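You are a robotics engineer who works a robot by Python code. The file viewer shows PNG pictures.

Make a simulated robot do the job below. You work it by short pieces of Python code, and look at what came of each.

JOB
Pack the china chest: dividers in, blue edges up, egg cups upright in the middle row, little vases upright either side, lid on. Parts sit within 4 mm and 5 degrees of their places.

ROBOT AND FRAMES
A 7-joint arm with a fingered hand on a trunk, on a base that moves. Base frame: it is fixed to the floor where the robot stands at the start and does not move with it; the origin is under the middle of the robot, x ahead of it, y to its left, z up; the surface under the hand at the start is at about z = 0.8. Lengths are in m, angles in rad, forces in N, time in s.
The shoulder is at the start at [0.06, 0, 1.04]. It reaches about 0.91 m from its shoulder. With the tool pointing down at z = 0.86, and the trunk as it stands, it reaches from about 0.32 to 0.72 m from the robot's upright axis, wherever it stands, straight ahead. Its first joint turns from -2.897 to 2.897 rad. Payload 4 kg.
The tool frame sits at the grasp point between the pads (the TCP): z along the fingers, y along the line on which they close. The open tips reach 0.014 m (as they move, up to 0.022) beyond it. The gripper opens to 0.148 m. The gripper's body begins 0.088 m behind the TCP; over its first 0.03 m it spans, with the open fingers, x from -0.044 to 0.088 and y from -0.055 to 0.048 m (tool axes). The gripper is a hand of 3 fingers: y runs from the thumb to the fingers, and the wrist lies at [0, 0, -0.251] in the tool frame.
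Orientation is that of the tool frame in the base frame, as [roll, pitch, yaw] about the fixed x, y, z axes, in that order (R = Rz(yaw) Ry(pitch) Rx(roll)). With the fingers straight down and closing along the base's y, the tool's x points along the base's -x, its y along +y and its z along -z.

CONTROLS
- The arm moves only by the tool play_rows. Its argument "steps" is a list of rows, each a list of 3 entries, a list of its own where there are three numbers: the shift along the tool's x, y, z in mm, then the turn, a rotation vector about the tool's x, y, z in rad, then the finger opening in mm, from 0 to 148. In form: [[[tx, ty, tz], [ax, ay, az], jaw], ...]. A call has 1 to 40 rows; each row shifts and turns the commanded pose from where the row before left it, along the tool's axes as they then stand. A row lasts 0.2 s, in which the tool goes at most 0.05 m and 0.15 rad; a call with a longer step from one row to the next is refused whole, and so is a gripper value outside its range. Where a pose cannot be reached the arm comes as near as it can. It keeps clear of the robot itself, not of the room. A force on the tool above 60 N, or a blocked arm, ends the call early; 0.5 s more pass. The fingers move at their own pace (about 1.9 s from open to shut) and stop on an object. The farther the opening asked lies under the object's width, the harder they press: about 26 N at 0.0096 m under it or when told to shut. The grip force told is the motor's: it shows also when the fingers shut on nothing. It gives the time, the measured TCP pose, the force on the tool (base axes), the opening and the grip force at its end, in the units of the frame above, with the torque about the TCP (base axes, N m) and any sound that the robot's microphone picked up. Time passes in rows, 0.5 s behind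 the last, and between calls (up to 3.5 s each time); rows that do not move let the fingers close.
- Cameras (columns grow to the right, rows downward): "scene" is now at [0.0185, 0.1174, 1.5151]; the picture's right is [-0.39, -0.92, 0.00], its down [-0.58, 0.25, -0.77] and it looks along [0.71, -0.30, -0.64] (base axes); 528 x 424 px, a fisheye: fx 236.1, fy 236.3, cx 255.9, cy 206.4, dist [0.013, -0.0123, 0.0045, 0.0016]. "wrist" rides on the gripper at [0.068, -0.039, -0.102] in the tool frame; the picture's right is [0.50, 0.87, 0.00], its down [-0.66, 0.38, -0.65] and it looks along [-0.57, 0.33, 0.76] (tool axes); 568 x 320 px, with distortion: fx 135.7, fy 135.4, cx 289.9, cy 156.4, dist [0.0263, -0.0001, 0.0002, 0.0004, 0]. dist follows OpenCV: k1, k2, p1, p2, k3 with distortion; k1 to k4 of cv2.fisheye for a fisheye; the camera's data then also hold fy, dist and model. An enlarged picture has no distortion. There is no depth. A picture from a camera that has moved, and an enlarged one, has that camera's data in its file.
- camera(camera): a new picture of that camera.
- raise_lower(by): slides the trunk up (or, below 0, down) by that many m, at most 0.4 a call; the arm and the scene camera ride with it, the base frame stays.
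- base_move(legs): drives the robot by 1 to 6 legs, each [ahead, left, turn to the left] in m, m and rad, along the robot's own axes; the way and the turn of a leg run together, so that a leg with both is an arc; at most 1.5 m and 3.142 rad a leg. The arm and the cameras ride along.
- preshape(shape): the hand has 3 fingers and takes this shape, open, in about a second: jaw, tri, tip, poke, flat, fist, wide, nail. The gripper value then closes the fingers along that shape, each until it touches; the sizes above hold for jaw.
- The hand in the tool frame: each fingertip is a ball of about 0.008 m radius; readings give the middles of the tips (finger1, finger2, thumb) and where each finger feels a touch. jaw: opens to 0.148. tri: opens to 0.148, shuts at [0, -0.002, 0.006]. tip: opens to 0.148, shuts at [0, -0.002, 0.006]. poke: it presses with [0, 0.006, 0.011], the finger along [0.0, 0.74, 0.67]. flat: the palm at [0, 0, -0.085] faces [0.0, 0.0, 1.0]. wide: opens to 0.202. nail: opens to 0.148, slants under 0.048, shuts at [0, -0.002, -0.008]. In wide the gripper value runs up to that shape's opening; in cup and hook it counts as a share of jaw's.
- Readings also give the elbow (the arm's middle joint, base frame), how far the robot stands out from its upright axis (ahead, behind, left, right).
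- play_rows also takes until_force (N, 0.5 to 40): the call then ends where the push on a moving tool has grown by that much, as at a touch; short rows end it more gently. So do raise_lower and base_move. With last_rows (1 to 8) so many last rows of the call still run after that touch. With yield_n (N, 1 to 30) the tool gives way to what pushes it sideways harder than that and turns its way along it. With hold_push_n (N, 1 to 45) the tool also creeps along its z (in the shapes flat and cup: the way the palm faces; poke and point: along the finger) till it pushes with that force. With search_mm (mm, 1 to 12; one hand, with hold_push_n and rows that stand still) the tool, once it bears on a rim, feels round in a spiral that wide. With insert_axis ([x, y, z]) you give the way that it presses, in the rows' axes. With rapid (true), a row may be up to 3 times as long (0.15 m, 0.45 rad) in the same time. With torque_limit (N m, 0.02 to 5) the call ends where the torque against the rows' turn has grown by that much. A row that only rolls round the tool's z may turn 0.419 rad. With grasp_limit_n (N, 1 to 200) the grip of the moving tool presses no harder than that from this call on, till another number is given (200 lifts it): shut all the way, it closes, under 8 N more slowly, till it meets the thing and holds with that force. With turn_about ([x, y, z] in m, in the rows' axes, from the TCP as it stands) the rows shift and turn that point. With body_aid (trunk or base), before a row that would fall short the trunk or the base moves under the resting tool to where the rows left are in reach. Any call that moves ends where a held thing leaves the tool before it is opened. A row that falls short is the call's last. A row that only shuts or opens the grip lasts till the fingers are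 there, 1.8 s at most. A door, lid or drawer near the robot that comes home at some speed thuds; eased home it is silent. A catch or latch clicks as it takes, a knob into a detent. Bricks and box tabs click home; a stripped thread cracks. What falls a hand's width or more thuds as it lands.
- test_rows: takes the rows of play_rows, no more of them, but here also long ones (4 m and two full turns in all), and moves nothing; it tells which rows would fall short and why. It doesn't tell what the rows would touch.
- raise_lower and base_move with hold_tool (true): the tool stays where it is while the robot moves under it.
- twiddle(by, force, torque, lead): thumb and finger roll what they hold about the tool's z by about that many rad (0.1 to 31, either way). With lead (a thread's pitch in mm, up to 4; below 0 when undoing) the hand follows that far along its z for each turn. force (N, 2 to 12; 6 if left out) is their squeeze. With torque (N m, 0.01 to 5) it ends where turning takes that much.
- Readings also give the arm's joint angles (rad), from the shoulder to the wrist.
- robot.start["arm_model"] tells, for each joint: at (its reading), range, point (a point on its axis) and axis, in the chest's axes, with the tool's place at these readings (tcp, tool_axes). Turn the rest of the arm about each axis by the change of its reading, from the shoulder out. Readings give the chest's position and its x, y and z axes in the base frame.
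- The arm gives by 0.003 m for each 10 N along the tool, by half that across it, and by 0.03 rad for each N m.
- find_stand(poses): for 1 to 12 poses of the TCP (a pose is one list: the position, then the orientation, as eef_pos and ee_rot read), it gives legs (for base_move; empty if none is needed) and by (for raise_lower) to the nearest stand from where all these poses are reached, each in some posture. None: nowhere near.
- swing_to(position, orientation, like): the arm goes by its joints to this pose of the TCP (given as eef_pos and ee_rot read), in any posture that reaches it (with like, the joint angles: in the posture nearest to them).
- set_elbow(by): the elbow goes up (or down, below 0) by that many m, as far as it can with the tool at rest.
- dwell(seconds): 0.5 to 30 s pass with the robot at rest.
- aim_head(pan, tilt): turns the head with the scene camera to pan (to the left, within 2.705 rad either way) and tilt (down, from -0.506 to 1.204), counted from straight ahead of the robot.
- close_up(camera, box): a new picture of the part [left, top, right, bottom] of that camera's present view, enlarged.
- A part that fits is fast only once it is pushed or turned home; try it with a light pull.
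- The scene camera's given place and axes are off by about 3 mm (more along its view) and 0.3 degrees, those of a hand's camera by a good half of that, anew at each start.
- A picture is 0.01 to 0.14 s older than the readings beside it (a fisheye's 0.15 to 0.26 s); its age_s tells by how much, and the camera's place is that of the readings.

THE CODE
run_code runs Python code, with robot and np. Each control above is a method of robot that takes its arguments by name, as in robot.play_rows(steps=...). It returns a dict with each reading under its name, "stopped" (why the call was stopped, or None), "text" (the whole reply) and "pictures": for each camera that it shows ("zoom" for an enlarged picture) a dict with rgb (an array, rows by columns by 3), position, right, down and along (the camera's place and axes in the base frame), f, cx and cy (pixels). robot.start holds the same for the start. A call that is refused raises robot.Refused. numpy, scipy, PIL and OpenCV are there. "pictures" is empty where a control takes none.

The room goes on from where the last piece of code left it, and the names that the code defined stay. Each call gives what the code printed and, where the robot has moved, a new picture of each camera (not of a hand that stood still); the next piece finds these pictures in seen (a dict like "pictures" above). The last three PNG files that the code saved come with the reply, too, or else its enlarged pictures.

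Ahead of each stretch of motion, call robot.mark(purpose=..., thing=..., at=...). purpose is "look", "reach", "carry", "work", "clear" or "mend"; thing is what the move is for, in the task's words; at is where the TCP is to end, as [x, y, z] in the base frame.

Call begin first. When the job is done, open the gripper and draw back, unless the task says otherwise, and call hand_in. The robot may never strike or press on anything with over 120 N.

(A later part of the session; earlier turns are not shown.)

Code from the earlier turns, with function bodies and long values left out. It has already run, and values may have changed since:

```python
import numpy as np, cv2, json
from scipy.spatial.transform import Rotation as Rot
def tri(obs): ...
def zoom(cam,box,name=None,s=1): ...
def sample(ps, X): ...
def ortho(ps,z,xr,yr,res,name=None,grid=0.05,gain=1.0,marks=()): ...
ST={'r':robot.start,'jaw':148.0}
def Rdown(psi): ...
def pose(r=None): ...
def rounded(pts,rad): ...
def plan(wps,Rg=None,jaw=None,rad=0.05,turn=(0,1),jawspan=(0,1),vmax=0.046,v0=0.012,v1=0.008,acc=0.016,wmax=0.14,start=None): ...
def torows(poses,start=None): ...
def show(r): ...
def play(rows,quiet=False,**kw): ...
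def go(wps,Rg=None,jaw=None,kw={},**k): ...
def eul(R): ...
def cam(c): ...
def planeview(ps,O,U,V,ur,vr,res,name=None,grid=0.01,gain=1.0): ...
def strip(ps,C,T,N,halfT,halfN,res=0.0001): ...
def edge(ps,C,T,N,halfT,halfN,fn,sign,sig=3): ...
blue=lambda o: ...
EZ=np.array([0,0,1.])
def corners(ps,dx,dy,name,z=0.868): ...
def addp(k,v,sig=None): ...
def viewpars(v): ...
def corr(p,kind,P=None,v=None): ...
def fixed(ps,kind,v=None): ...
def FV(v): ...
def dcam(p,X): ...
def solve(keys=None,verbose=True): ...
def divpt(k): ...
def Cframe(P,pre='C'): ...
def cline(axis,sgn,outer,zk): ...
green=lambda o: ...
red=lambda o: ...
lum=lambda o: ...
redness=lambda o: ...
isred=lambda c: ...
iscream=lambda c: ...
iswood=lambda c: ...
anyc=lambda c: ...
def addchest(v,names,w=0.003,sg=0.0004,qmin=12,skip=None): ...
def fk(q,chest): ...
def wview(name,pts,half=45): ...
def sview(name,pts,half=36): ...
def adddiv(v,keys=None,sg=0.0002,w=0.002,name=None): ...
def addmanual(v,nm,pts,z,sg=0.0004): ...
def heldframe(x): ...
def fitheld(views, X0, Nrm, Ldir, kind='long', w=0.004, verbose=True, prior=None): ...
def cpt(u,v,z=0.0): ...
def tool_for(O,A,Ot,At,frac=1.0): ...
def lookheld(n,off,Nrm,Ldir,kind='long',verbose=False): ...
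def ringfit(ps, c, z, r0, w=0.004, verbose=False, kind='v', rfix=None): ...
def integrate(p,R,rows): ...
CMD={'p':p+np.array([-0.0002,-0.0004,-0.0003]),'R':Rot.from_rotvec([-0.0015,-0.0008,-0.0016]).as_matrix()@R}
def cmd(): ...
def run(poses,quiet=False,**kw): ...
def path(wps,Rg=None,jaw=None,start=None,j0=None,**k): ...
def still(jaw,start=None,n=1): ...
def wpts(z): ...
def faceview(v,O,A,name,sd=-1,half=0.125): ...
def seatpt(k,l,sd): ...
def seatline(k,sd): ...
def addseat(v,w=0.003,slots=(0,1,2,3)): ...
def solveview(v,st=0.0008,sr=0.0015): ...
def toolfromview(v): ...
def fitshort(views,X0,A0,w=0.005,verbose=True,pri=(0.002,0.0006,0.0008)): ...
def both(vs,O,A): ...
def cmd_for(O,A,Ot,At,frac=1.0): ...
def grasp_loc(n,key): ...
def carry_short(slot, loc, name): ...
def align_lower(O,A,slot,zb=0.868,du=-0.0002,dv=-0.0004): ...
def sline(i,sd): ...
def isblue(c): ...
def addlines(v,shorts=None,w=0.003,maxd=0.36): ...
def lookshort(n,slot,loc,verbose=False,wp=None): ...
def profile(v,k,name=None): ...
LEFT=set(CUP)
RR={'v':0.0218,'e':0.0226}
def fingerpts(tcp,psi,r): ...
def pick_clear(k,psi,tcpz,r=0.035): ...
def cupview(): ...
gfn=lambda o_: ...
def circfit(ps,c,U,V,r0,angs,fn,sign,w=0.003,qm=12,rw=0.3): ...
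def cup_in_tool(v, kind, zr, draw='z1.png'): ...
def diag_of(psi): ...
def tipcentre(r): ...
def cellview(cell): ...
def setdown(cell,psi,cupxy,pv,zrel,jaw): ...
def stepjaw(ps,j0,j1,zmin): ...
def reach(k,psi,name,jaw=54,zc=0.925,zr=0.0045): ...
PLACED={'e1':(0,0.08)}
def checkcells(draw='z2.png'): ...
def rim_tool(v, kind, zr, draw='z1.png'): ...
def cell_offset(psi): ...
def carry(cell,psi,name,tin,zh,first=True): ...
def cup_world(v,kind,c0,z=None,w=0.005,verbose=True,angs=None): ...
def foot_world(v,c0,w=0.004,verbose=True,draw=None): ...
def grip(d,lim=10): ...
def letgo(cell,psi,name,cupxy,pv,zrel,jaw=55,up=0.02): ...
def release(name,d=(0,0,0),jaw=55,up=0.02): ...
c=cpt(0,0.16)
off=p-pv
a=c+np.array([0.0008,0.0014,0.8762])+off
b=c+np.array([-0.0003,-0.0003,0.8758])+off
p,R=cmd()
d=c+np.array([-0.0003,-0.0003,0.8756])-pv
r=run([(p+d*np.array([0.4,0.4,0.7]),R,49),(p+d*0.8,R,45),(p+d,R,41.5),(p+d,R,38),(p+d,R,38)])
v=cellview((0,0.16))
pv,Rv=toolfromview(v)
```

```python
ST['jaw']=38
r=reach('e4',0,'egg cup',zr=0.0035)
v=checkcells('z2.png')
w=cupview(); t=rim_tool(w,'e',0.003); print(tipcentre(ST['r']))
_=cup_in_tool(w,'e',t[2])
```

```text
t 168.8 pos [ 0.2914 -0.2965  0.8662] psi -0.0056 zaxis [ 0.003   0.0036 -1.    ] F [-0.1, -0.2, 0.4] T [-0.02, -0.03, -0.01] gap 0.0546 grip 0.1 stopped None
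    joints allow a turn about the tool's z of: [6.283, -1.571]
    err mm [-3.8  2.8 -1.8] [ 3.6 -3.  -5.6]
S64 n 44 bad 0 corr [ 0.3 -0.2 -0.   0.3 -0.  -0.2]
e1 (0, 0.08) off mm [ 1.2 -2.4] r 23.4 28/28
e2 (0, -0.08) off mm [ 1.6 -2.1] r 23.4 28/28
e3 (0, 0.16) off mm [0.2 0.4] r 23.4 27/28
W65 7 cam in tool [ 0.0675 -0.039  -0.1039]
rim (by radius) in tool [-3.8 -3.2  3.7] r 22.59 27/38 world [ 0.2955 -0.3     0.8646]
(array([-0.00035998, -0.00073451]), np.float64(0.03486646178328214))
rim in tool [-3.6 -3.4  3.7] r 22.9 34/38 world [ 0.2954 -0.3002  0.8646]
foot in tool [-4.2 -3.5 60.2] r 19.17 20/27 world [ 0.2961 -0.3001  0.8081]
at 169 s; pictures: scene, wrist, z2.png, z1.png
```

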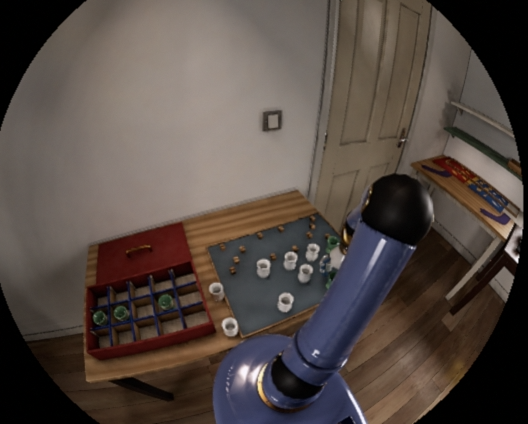

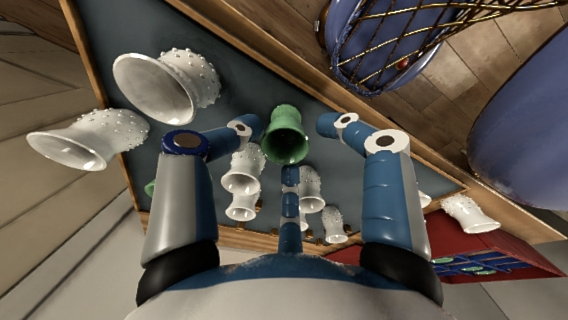

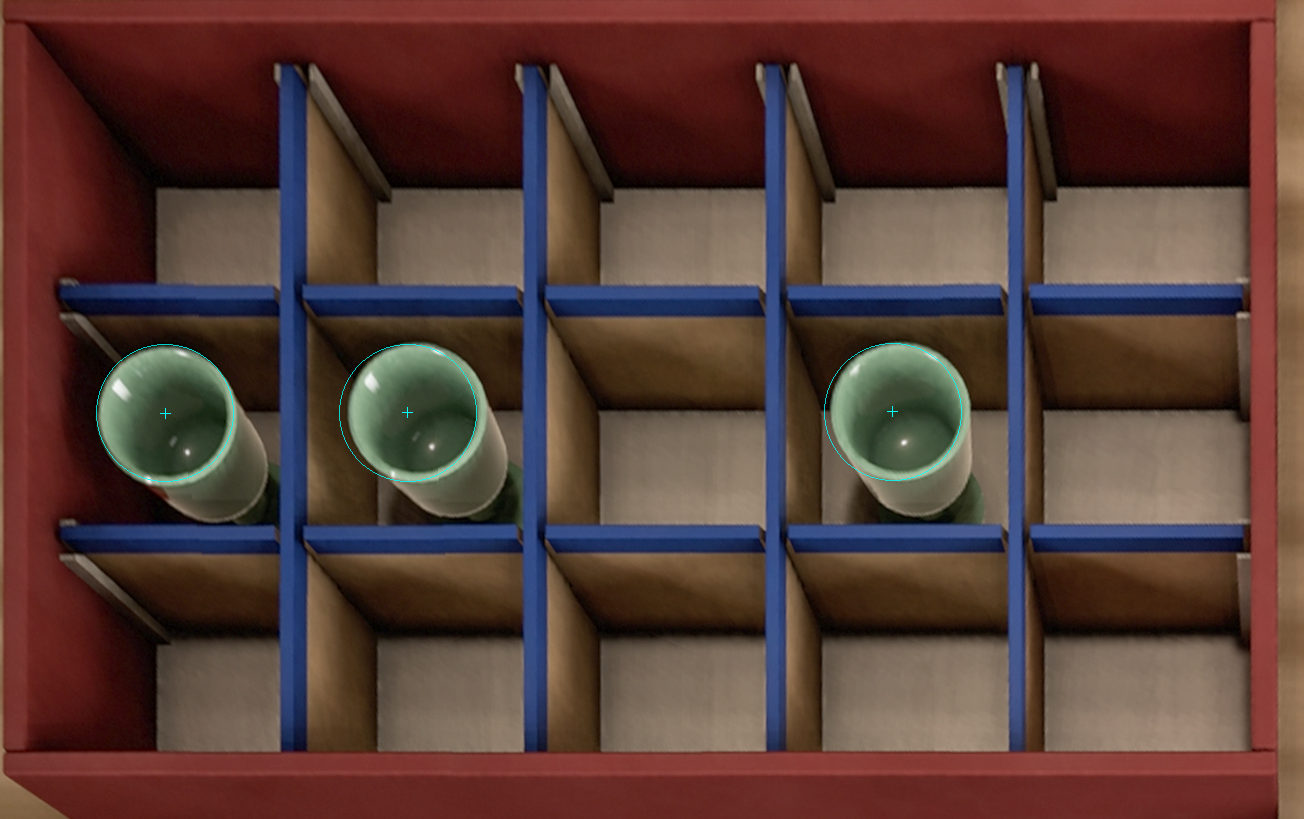

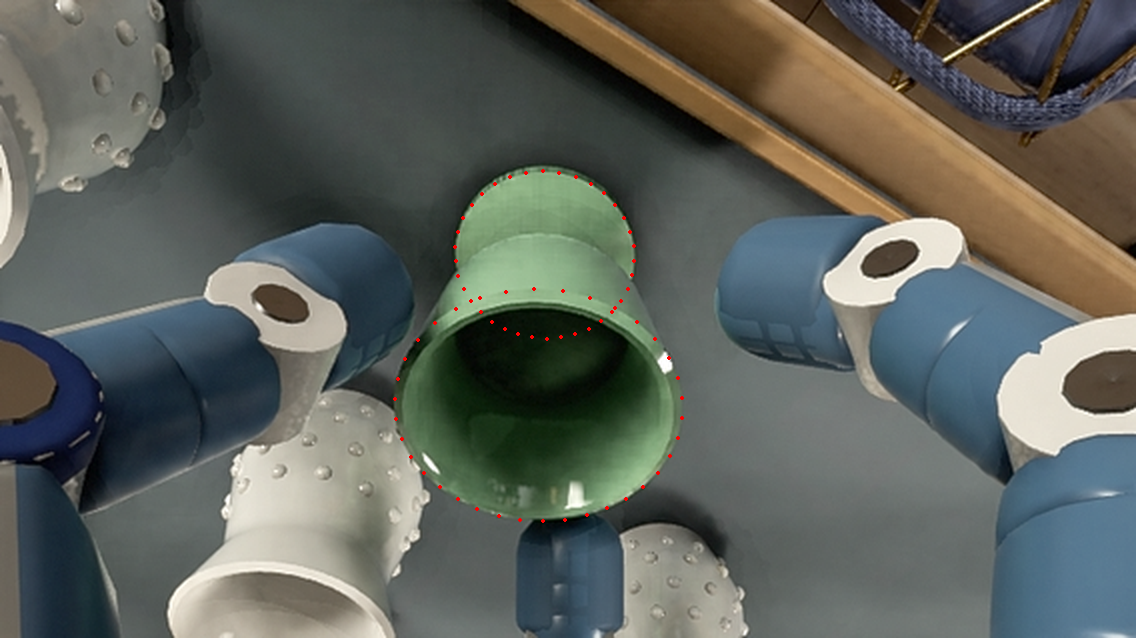

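```python
CMD['R']=Rot.from_rotvec([0.002,0,-0.003]).as_matrix()@CMD['R']
def grip(d,lim=10):
    p,R=cmd(); d=np.array(d); q=p+d
    pre=[(p+0.6*d,R,54)] if np.linalg.norm(d)>0.003 else []
    r=run(pre+[(p+(0.95 if pre else 0.7)*d,R,50),(q,R,30),(q,R,30)],grasp_limit_n=lim)
    print([l for l in r['text'].split('\n') if 'fingertips' in l]); return r
r=grip([0.0044,-0.0026,-0.0008])
w=cupview(); t=rim_tool(w,'e',0.002); print(tipcentre(ST['r'])); _=cup_in_tool(w,'e',t[2])
```

```text
t 171.0 pos [ 0.2968 -0.2997  0.8649] psi -0.0056 zaxis [ 0.003   0.0036 -1.    ] F [0.7, 0.5, 0.4] T [-0.05, 0.02, -0.02] gap 0.04 grip 9.1 stopped None
    touch: [[0.0191, 0.0114, 0.0045], [-0.0169, 0.0099, 0.0044], [0.002, -0.022, 0.0052]] | joints allow a turn about the tool's z of: [6.283, -1.571]
    err mm [-2.2  1.8 -2. ] [ 1.  -2.6 -1.8]
['fingertips: [[0.0237, 0.0141, 0.0062], [-0.022, 0.0117, 0.0047], [-0.0011, -0.0271, 0.0058]]']
W66 7 cam in tool [ 0.0675 -0.0399 -0.1034]
rim (by radius) in tool [2.2 0.1 0.5] r 23.1 31/38 world [ 0.2951 -0.3005  0.8661]
(array([ 0.00156095, -0.00063766]), np.float64(0.026595792035396852))
rim in tool [2.3 0.1 0.5] r 22.71 27/38 world [ 0.295  -0.3006  0.8661]
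foot in tool [ 2.4 -0.9 57. ] r 18.21 18/27 world [ 0.295  -0.3013  0.8096]
at 171 s; pictures: scene, wrist, z1.png
```

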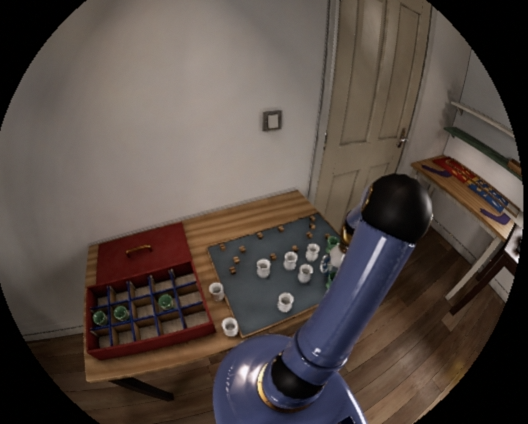

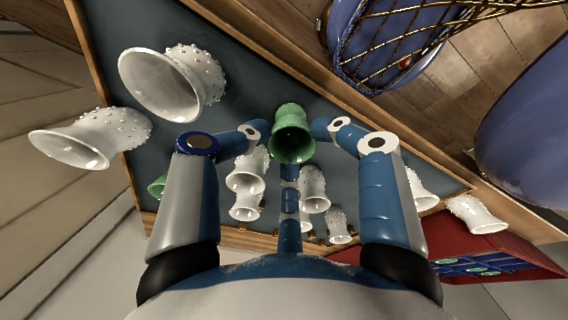

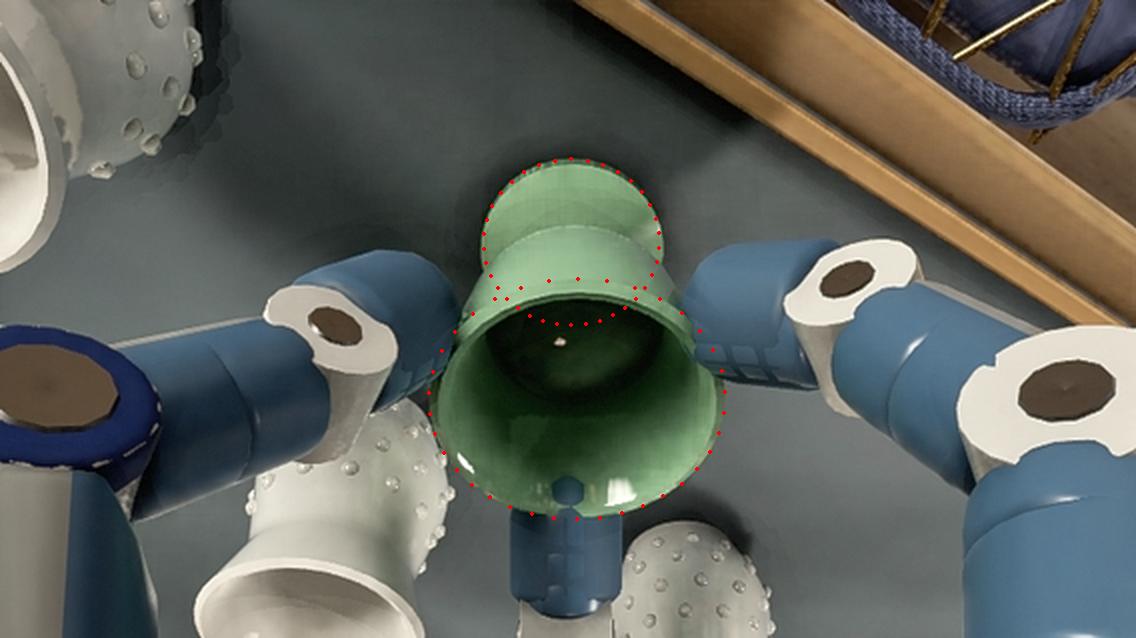

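```python
r=carry((0,0),0,'egg cup',np.array([0.0018,-0.0002,0]),0.877)
def look(cell,kind):
    v=cellview(cell); pv,Rv=toolfromview(v); c=cpt(*cell)
    t=rim_tool(v,kind,0.001); o=cup_in_tool(v,kind,t[2]); X=pv+Rv@t
    print('tool by view',np.round(pv,4),'rim off mm',np.round((X-c)[:2]*1000,1),'rim z',round(X[2],4),'tips',np.round(np.r_[tipcentre(ST['r'])[0],tipcentre(ST['r'])[1]]*1000,1),'tip z',np.round(np.array(ST['r']['fingertips'])[:,2]*1000,1))
    return v,pv,X
v,pv,X=look((0,0),'e')
```

```text
t 176.1 pos [0.4251 0.3262 0.8756] psi 0.0016 zaxis [ 0.002  -0.0016 -1.    ] F [0.0, -0.9, -1.2] T [0.02, 0.0, -0.03] gap 0.0399 grip 7.6 stopped None
    touch: [[0.0189, 0.0119, 0.0039], [-0.0167, 0.0112, 0.0051], [0.0023, -0.0209, 0.0045]] | joints allow a turn about the tool's z of: [4.538, -2.967]
    err mm [-0.7 -0.2 -1.4] [-1.6 -2.  -0.3]
W67 26 cam in tool [ 0.066  -0.0386 -0.101 ]
W67 n 21 bad 0 corr [ 1.3 -0.6 -1.6 -0.1 -0.3 -0.6]
rim (by radius) in tool [ 2.4  0.4 -0.3] r 23.05 34/38 world [0.4227 0.3276 0.876 ]
rim in tool [ 2.5  0.4 -0.3] r 22.76 28/38 world [0.4226 0.3275 0.876 ]
foot in tool [ 2.5 -0.2 56.2] r 18.73 27/27 world [0.4228 0.327  0.8195]
tool by view [0.4252 0.3272 0.8758] rim off mm [-1.2  2.1] rim z 0.876 tips [ 1.   0.3 26.9] tip z [3.8 4.7 5.5]
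at 176 s; pictures: scene, wrist, z1.png
```

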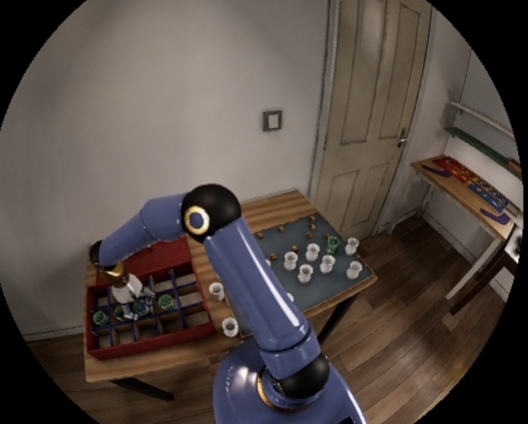

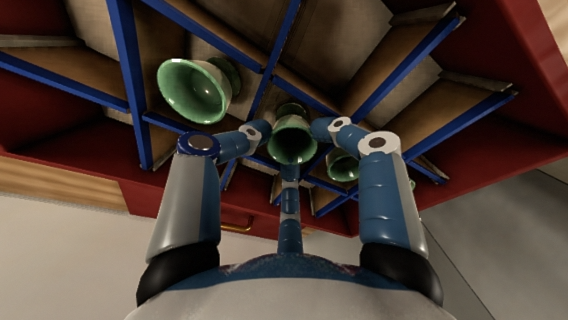

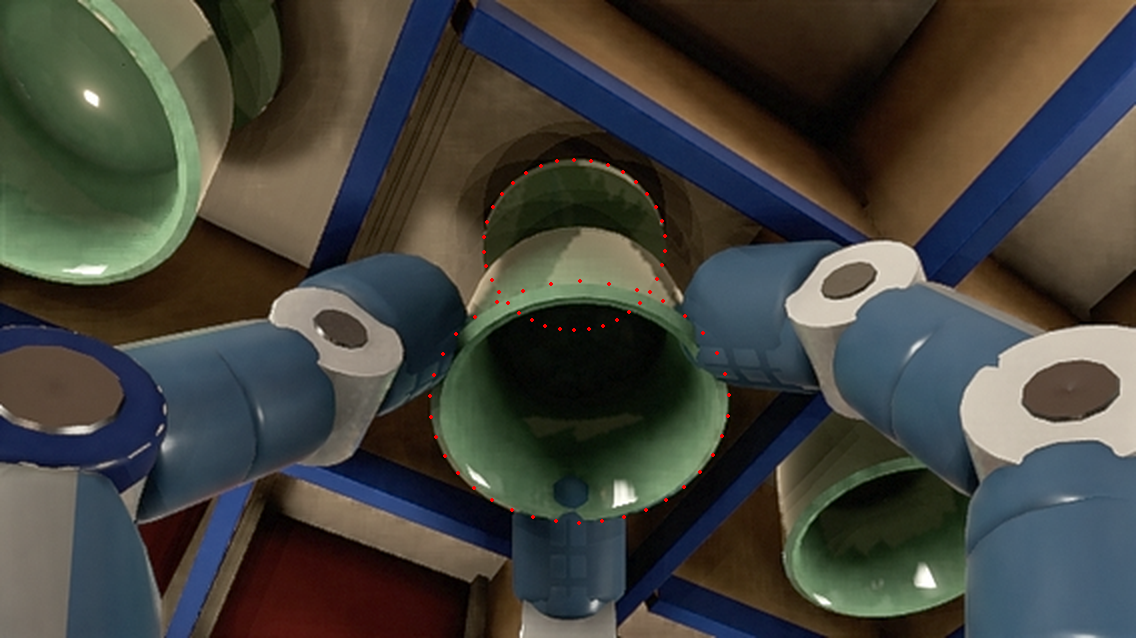

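```python
def putdown(cell,name,X,pv,zrel,off=(0,0),jaw=55,zup=0.877,jaw2=49):
    c=cpt(*cell)+np.r_[off,0]; p,R=cmd(); d=np.r_[(c-X)[:2],zrel-pv[2]]; q=p+d; print('shift',np.round(d*1000,1))
    u=zup-zrel
    return run([(p+d*np.array([0.75,0.75,0.45]),R,30),(p+d*np.array([1,1,0.85]),R,30),(q,R,30),(q,R,30),(q+EZ*0.0002,R,jaw),(q+EZ*u*0.3,R,jaw),(q+EZ*u*0.8,R,jaw2),(q+EZ*u,R,jaw2)])
r=putdown((0,0),'egg cup',X,pv,0.8703,(-0.0003,0.0004))
PLACED['e4']=(0,0); LEFT.remove('e4')
def after(cell,kind):
    v=cellview(cell); pv,Rv=toolfromview(v); c=cpt(*cell); X=cup_world(v,kind,c,w=0.007)
    X=cup_world(v,kind,X,w=0.003) if X is not None else None
    f=foot_world(v,X if X is not None else c) if kind=='e' else None
    print('tool',np.round(pv,4),'rim off',None if X is None else np.round((X-c)[:2]*1000,1),'foot off',None if f is None else np.round((f-c)[:2]*1000,1),'tips',np.round(np.r_[tipcentre(ST['r'])[0],tipcentre(ST['r'])[1]]*1000,1))
    z=0.8645 if kind=='e' else 0.868
    ortho(FV(v),z,(c[0]-0.05,c[0]+0.05),(c[1]-0.05,c[1]+0.05),0.00015,'z1.png',0,1.5,marks=[(c[0],c[1],RR[kind])]+([] if X is None else [(X[0],X[1],RR[kind])]))
    return v,pv,X
v,pv,X=after((0,0),'e')
```

```text
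shift [ 0.9 -1.7 -5.5]
t 179.1 pos [0.4259 0.3248 0.8754] psi 0.0016 zaxis [ 0.004  -0.0016 -1.    ] F [-0.1, 0.7, 1.2] T [-0.03, 0.01, 0.01] gap 0.0458 grip 0.1 stopped None
    touch: [-, -, [0.0, -0.0289, 0.0119]] | joints allow a turn about the tool's z of: [4.538, -2.967]
    err mm [-0.7  0.2 -2.6] [-1.3 -3.7 -0.2]
W68 26 cam in tool [ 0.0672 -0.0381 -0.1024]
W68 n 24 bad 6 corr [ 0.4 -0.2 -0.8 -1.3  0.6 -2.5]
W68 rim [0.4306 0.3184 0.8645] r 22.2 22/45
W68 rim [0.4301 0.3182 0.8645] r 22.8 24/45
W68 foot [0.4284 0.3222 0.8078] r 19.1 25/31
tool [0.4257 0.326  0.8766] rim off [ 6.1 -7.2] foot off [ 4.5 -3.2] tips [-0.4 -0.9 30.4]
at 183 s; pictures: scene, wrist, z1.png
```

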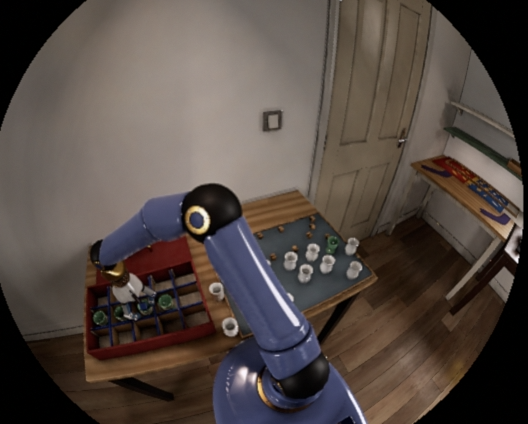

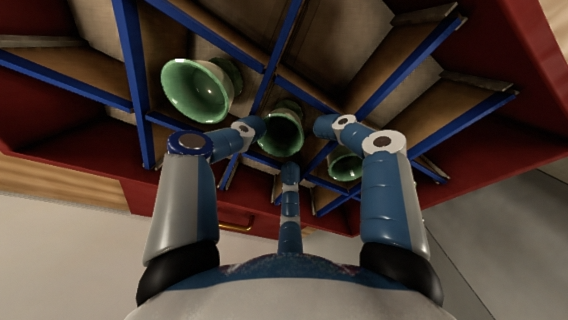

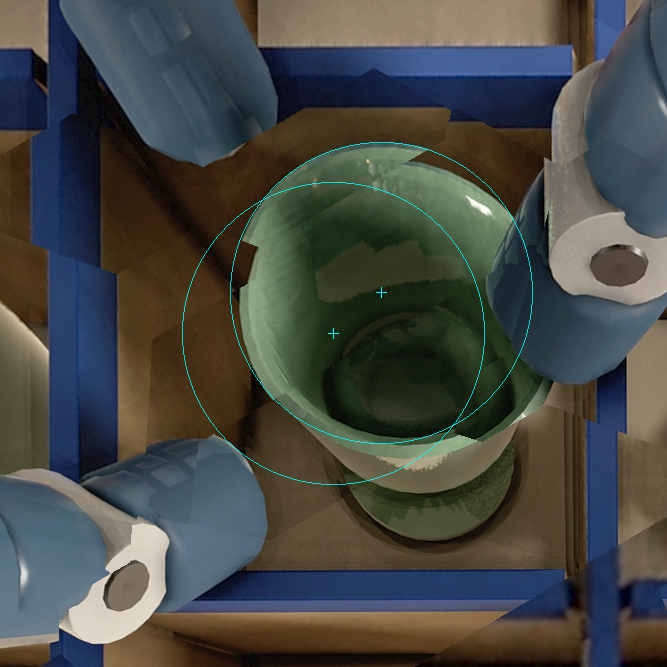

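```python
print(ST['r']['text'])
v,pv,X=after((0,0),'e')
z=zoom('wrist',[225,75,355,185],'z2.png',2)
```

```text
time_s: 179.1
eef_pos: [0.4259, 0.3248, 0.8754]
ee_rot: [-3.14, 0.004, -3.14]
contact_force: [-0.1, 0.7, 1.2]
wrist_torque: [-0.03, 0.01, 0.01]
finger_gap: 0.0458
gripper_force: 0.1
shape: jaw
fingertips: [[0.0257, 0.0146, 0.0055], [-0.0259, 0.0157, 0.0057], [0.0, -0.0313, 0.0057]]
touch: [-, -, [0.0, -0.0289, 0.0119]]
joint angles: [-0.169, 0.726, 0.796, 1.674, -0.6, 1.0, -0.398]
elbow: [0.294, 0.0628, 1.2772]
joints allow a turn about the tool's z of: [4.538, -2.967]
trunk travel left (down, up): [-0.475, 0.115]
robot x, y, heading: [0.0029, -0.0042, 0.003]
stands out: [0.49, 0.285, 0.378, 0.261]
chest position: [0.0002, 0.0003, 1.0408]
chest axes: [[1.0, -0.0002, 0.0], [0.0002, 1.0, 0.0], [0.0, 0.0, 1.0]]
head pan, tilt: [-0.405, 0.688]
W69 26 cam in tool [ 0.068  -0.039  -0.1023]
W69 n 24 bad 2 corr [ 0.9 -0.2 -0.5  1.6 -1.4 -0.3]
W69 rim [0.4289 0.3183 0.8645] r 22.3 30/45
W69 rim [0.4292 0.3185 0.8645] r 22.0 33/45
W69 foot [0.4273 0.3232 0.8078] r 19.1 26/31
tool [0.4248 0.3253 0.876 ] rim off [ 5.2 -6.9] foot off [ 3.3 -2.3] tips [-0.4 -0.9 30.4]
at 188 s; pictures: z1.png, z2.png
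```

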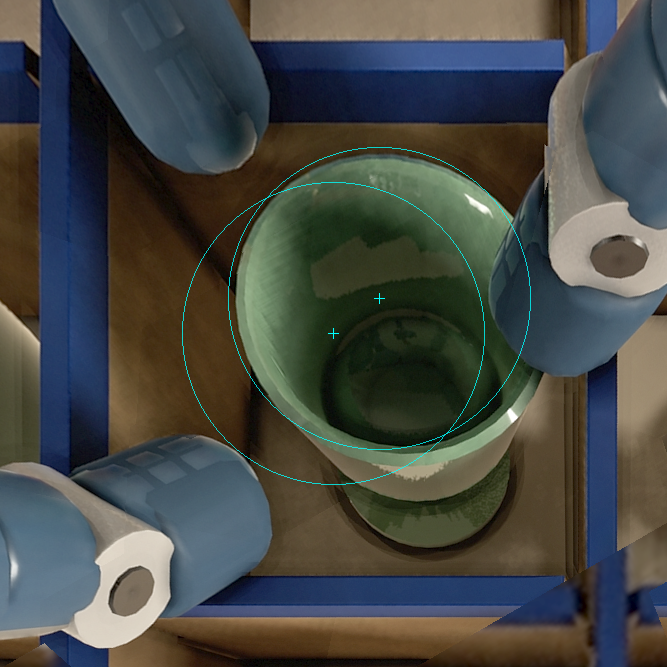

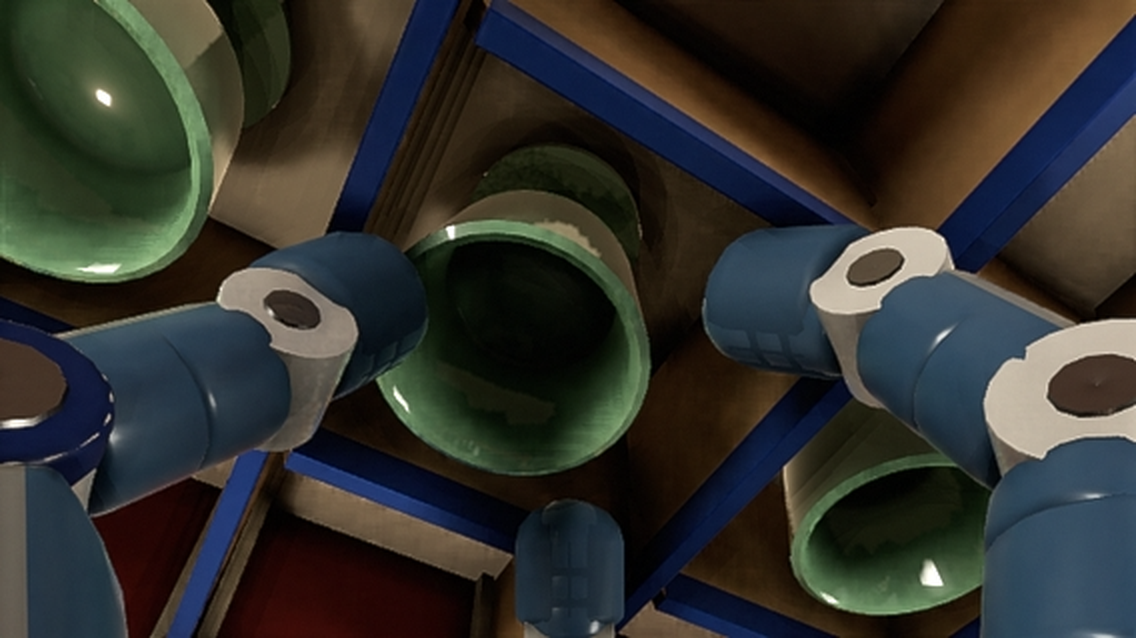

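```python
c=cpt(0,0); p,R=cmd(); robot.mark(purpose='mend',thing='egg cup',at=[c[0],c[1],0.8752])
r=run([(p+np.array([0.0002,-0.0004,0.001]),R,49),(p+np.array([0.0004,-0.0008,0.0025]),R,49),(p+np.array([0.0004,-0.0008,0.0028]),R,49)])
v,pv,X=after((0,0),'e')
```

```text
t 188.8 pos [0.4254 0.3232 0.8794] psi 0.0016 zaxis [ 0.002  -0.0016 -1.    ] F [0.7, 0.9, -0.2] T [-0.04, -0.01, 0.0] gap 0.0486 grip 0.1 stopped None
    touch: [-, -, [0.0023, -0.0385, 0.0126]] | joints allow a turn about the tool's z of: [4.538, -2.967]
    err mm [-1.5 -0.6 -1. ] [-1.1 -1.1 -0.2]
W70 26 cam in tool [ 0.0667 -0.0374 -0.1014]
W70 n 26 bad 0 corr [ 0.3 -0.7 -0.9  0.5 -1.2 -1.4]
W70 rim [0.4261 0.3238 0.8645] r 23.0 45/45
W70 rim [0.4261 0.3238 0.8645] r 23.0 45/45
W70 foot [0.4265 0.324  0.8078] r 19.1 24/31
tool [0.4257 0.3246 0.8794] rim off [ 2.1 -1.6] foot off [ 2.5 -1.5] tips [-0.8  0.  32.4]
at 189 s; pictures: scene, wrist, z1.png
```

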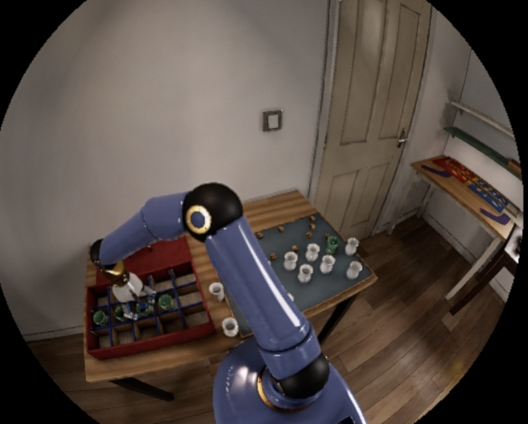

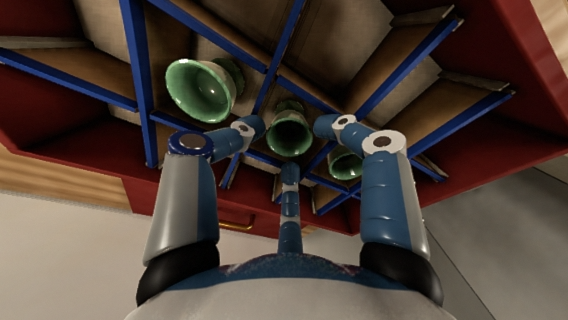

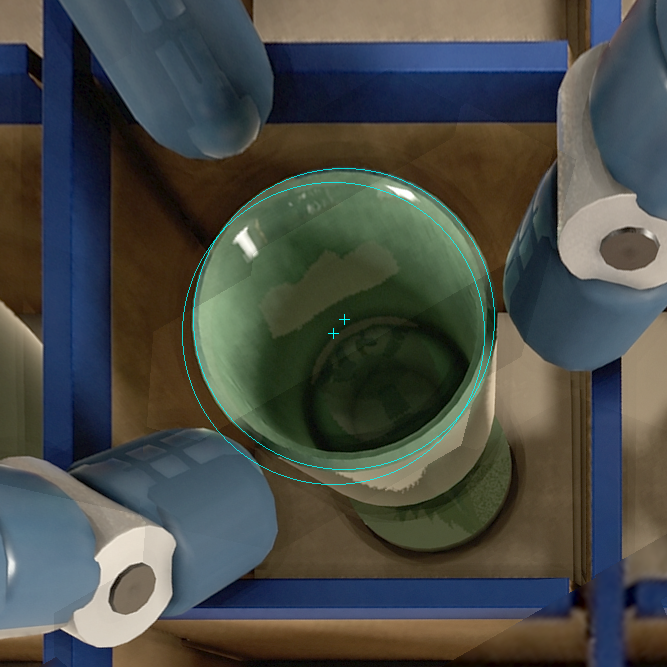

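```python
def pat(cell,pv,z=0.8755,off=(0,0),jaws=(45,45,41.5,38,38)):
    c=cpt(*cell); p,R=cmd(); d=c+np.array([off[0],off[1],z])-pv; print('pat',np.round(d*1000,1))
    fr=[(0.3,0.6,0.35),(0.6,0.9,0.85),(1,1,1),(1,1,1),(1,1,1)]
    return run([(p+d*np.array(f),R,j) for f,j in zip(fr,jaws)])
r=pat((0,0),pv,off=(-0.0003,0.0003))
v,pv,X=after((0,0),'e')
```

```text
pat [-2.   1.1 -3.9]
t 190.5 pos [0.425  0.3257 0.8764] psi 0.0016 zaxis [ 0.004  -0.0036 -1.    ] F [0.8, 0.2, 4.0] T [-0.05, -0.01, 0.02] gap 0.0353 grip 2.3 stopped None
    mean force: [0.66, 0.55, 2.94] | touch: [[0.0169, 0.0097, 0.0118], [-0.0187, 0.0093, 0.0127], [0.0003, -0.0221, 0.0119]] | joints allow a turn about the tool's z of: [4.538, -2.967]
    err mm [ 0.4  0.8 -0. ] [-3.  -3.  -0.2]
W71 26 cam in tool [ 0.0694 -0.0401 -0.1006]
W71 n 24 bad 0 corr [ 0.4  1.2 -0.5 -1.3  0.2 -0.6]
W71 rim [0.4243 0.3221 0.8645] r 23.0 24/45
W71 rim [0.4245 0.3223 0.8645] r 22.8 25/45
W71 foot [0.4238 0.322  0.8078] r 18.7 29/31
tool [0.4239 0.3256 0.8767] rim off [ 0.5 -3.2] foot off [-0.1 -3.5] tips [-1.2 -0.6 22.8]
at 190 s; pictures: scene, wrist, z1.png
```

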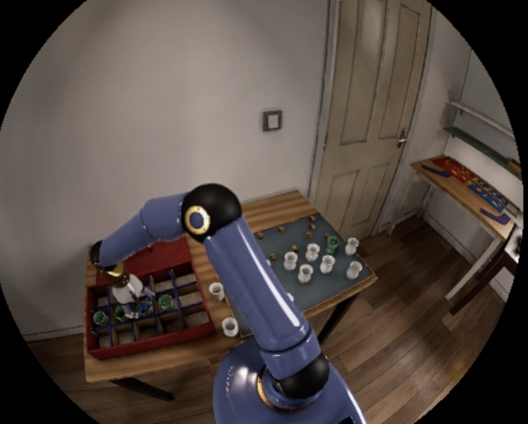

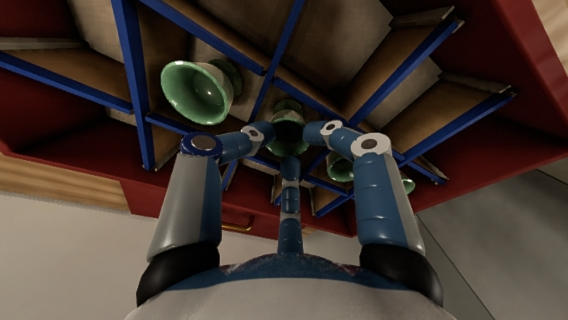

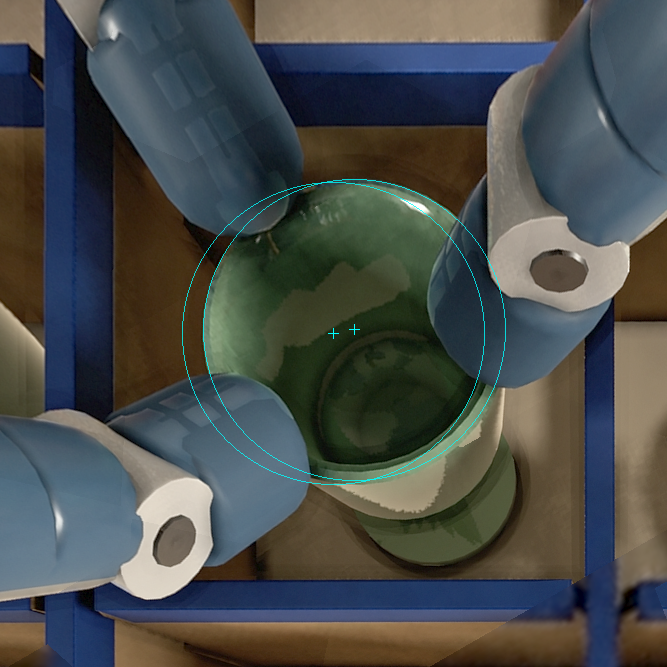

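```python
c=cpt(0,0); p,R=cmd(); robot.mark(purpose='mend',thing='egg cup',at=[c[0],c[1]+0.003,0.876])
r=run([(p+np.array([0,0,0.002]),R,38),(p+np.array([0,0,0.0035]),R,48),(p+np.array([0,0,0.0035]),R,48),(p+np.array([0,0,0.002]),R,48)])
print(r['fingertips'])
v,pv,X=after((0,0),'e')
```

```text
t 191.5 pos [0.423  0.3251 0.8783] psi 0.0016 zaxis [ 0.002  -0.0016 -1.    ] F [-0.3, 0.3, 1.3] T [-0.03, -0.02, -0.03] gap 0.0479 grip 0.1 stopped None
    joints allow a turn about the tool's z of: [4.538, -2.967]
    err mm [-1.6  0.2 -0.1] [-1.  -1.  -0.2]
[[0.0273, 0.0162, 0.006], [-0.0275, 0.0159, 0.0068], [0.0002, -0.0316, 0.0066]]
W72 26 cam in tool [ 0.0662 -0.0393 -0.1021]
W72 n 27 bad 0 corr [ 0.7 -0.9 -0.6 -0.1  0.1 -0.7]
W72 rim [0.4261 0.322  0.8645] r 23.0 42/45
W72 rim [0.4261 0.322  0.8645] r 23.1 41/45
W72 foot [0.4257 0.3218 0.8078] r 18.7 29/31
tool [0.4236 0.3251 0.8787] rim off [ 2.1 -3.4] foot off [ 1.7 -3.7] tips [-0.   0.1 31.7]
at 192 s; pictures: scene, wrist, z1.png
```

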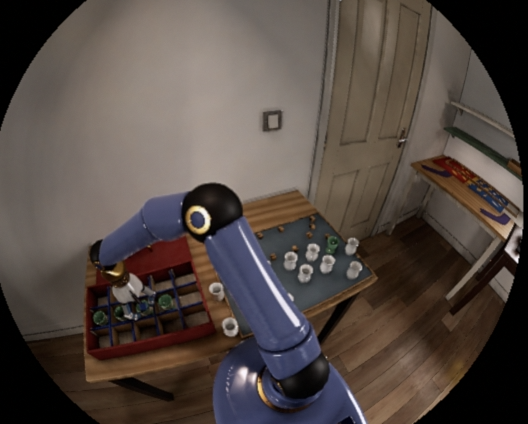

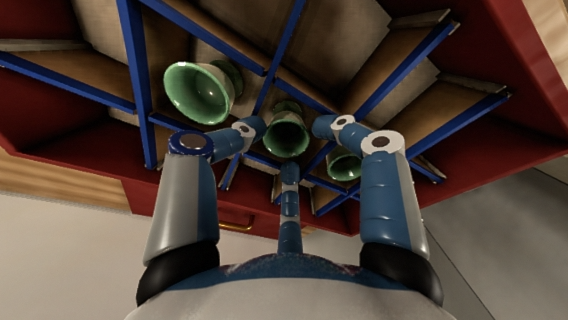

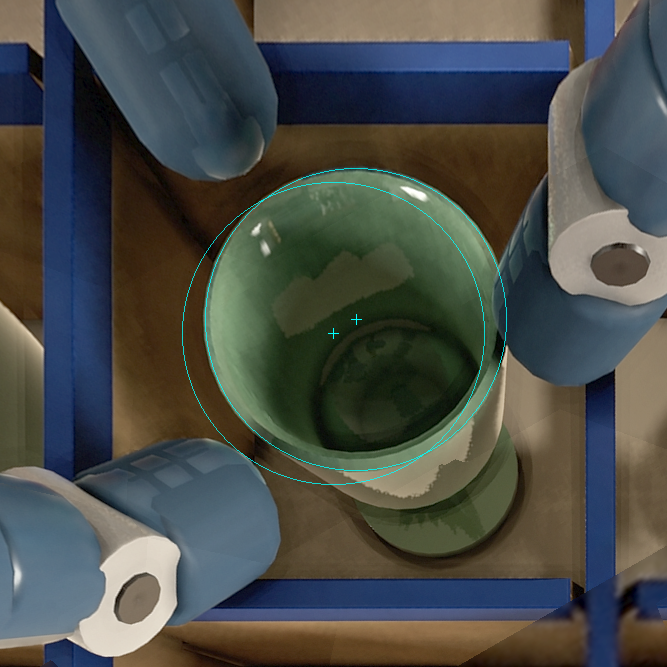

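```python
p,R=cmd(); off=p-pv
def hp(x,y,z): return c+np.array([x/1000,y/1000,z])+off
r=run([(hp(0.8,-0.2,0.8775),R,48),(hp(1.2,0.8,0.8766),R,48),(hp(1.2,2.1,0.8761),R,48),(hp(1.2,3.4,0.8760),R,48),(hp(1.2,3.4,0.8760),R,48)])
print(r['fingertips'])
v,pv,X=after((0,0),'e')
```

```text
t 192.6 pos [0.4258 0.3275 0.875 ] psi 0.0016 zaxis [ 0.002  -0.0016 -1.    ] F [0.2, -0.8, -0.7] T [-0.01, 0.02, -0.02] gap 0.0479 grip 0.0 stopped None
    joints allow a turn about the tool's z of: [4.538, -2.967]
    err mm [-0.2 -1.2 -0.7] [-0.8 -0.8 -0.1]
[[0.0273, 0.0162, 0.006], [-0.0275, 0.0159, 0.0068], [0.0002, -0.0316, 0.0066]]
W73 26 cam in tool [ 0.0681 -0.0378 -0.1022]
W73 n 26 bad 0 corr [-0.6 -0.3 -0.8 -1.   0.8 -1.1]
W73 rim [0.4261 0.322  0.8645] r 23.0 41/45
W73 rim [0.4261 0.322  0.8645] r 23.0 41/45
W73 foot [0.4263 0.322  0.8078] r 19.1 25/31
tool [0.4254 0.3279 0.876 ] rim off [ 2.2 -3.4] foot off [ 2.3 -3.4] tips [-0.   0.1 31.7]
at 193 s; pictures: scene, wrist, z1.png
```

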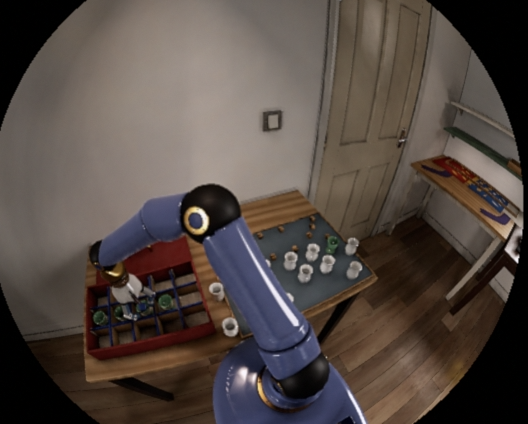

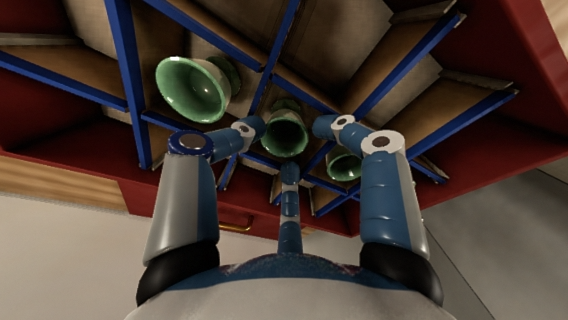

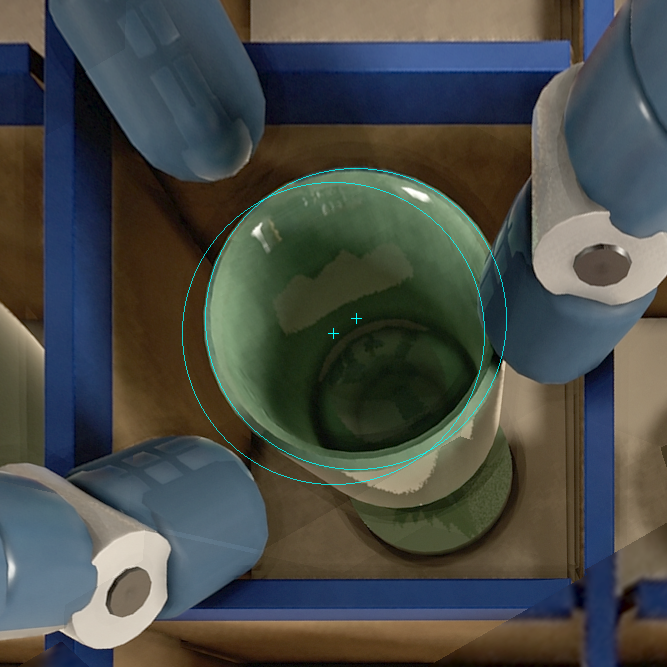

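```python
p,R=cmd(); d=np.array([-0.0005,0.0042,-0.0008])
r=run([(p+d*np.array(f),R,48) for f in ((0.4,0.25,0.6),(0.8,0.55,1),(1,0.8,1),(1,1,1),(1,1,1))])
print(r['fingertips'])
v,pv,X=after((0,0),'e')
```

```text
t 193.8 pos [0.4258 0.3335 0.875 ] psi 0.0016 zaxis [ 0.002  -0.0036 -1.    ] F [-0.4, -0.8, 1.0] T [-0.03, -0.02, 0.0] gap 0.0476 grip 0.0 stopped None
    touch: [-, -, [0.0005, -0.026, 0.0096]] | joints allow a turn about the tool's z of: [4.538, -2.967]
    err mm [0.4 0.8 0.2] [-2.7 -0.7 -0.1]
[[0.0273, 0.0162, 0.006], [-0.0275, 0.0159, 0.0068], [0.0002, -0.0316, 0.0066]]
W74 25 cam in tool [ 0.0674 -0.0396 -0.1002]
W74 n 24 bad 0 corr [ 0.3 -0.1 -1.3  0.6  1.  -0.7]
W74 rim [0.4263 0.3279 0.8645] r 23.0 41/45
W74 rim [0.4263 0.3279 0.8645] r 23.0 41/45
W74 foot [0.426  0.3278 0.8078] r 18.6 24/31
tool [0.4257 0.3331 0.8747] rim off [2.4 2.4] foot off [2.  2.3] tips [-0.   0.1 31.7]
at 194 s; pictures: scene, wrist, z1.png
```

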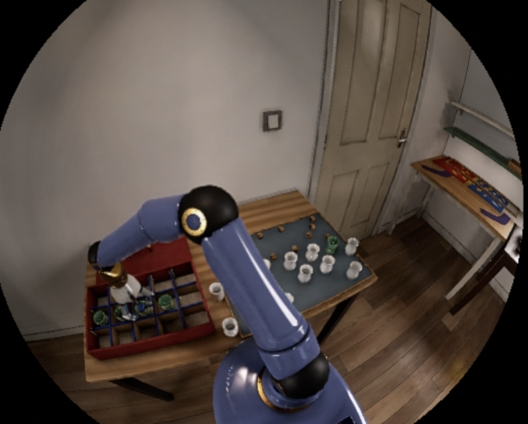

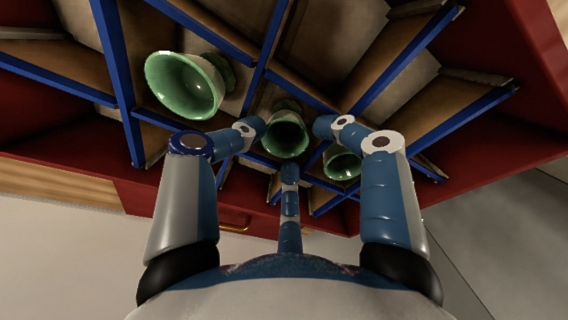

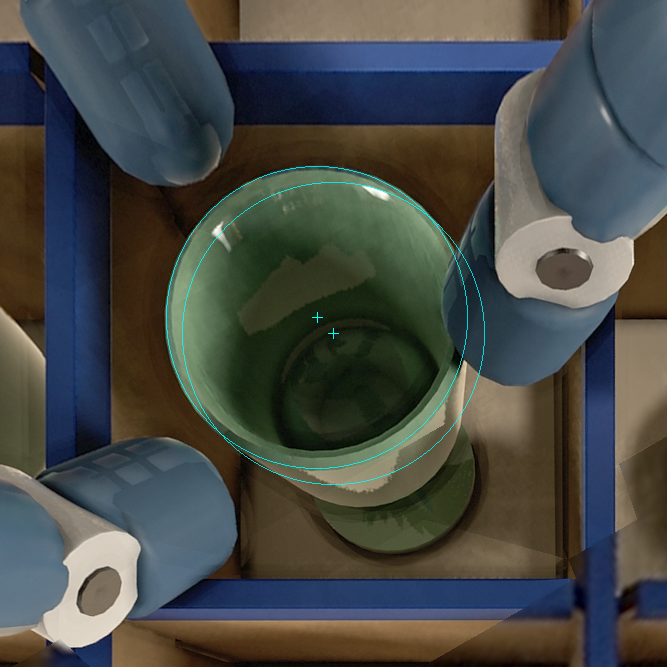

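```python
p,R=cmd(); off=p-pv
r=run([(hp(1.3,5.5,0.8743),R,48),(hp(0.9,3.5,0.8738),R,44.5),(hp(0.7,1.8,0.8735),R,44.5),(hp(0.6,0.8,0.8734),R,41),(hp(0.6,0.8,0.8734),R,41)])
print(r['fingertips'])
v,pv,X=after((0,0),'e')
```

```text
t 195.3 pos [0.4245 0.3285 0.8735] psi 0.0016 zaxis [ 4.e-03  6.e-04 -1.e+00] F [0.0, 1.4, 4.3] T [0.05, -0.01, -0.01] gap 0.0409 grip 2.8 stopped None
    touch: [[0.0179, 0.0089, 0.0091], [-0.0198, 0.0114, 0.0097], [0.0006, -0.0219, 0.0093]] | joints allow a turn about the tool's z of: [4.538, -2.967]
    err mm [ 0.1  2.5 -0.1] [ 1.9 -2.6 -0.1]
[[0.0206, 0.0116, 0.0054], [-0.0229, 0.0142, 0.0058], [-0.0002, -0.0267, 0.0053]]
W75 26 cam in tool [ 0.0671 -0.0398 -0.1026]
W75 n 25 bad 0 corr [ 0.5 -1.4 -0.9  0.7 -0.  -0.5]
W75 rim [0.4253 0.3262 0.8645] r 23.0 28/45
W75 rim [0.4254 0.3263 0.8645] r 23.0 29/45
W75 foot [0.4248 0.326  0.8078] r 18.7 26/31
tool [0.4238 0.3275 0.8742] rim off [1.4 0.8] foot off [0.8 0.5] tips [-2.  -0.9 25.8]
at 195 s; pictures: scene, wrist, z1.png
```

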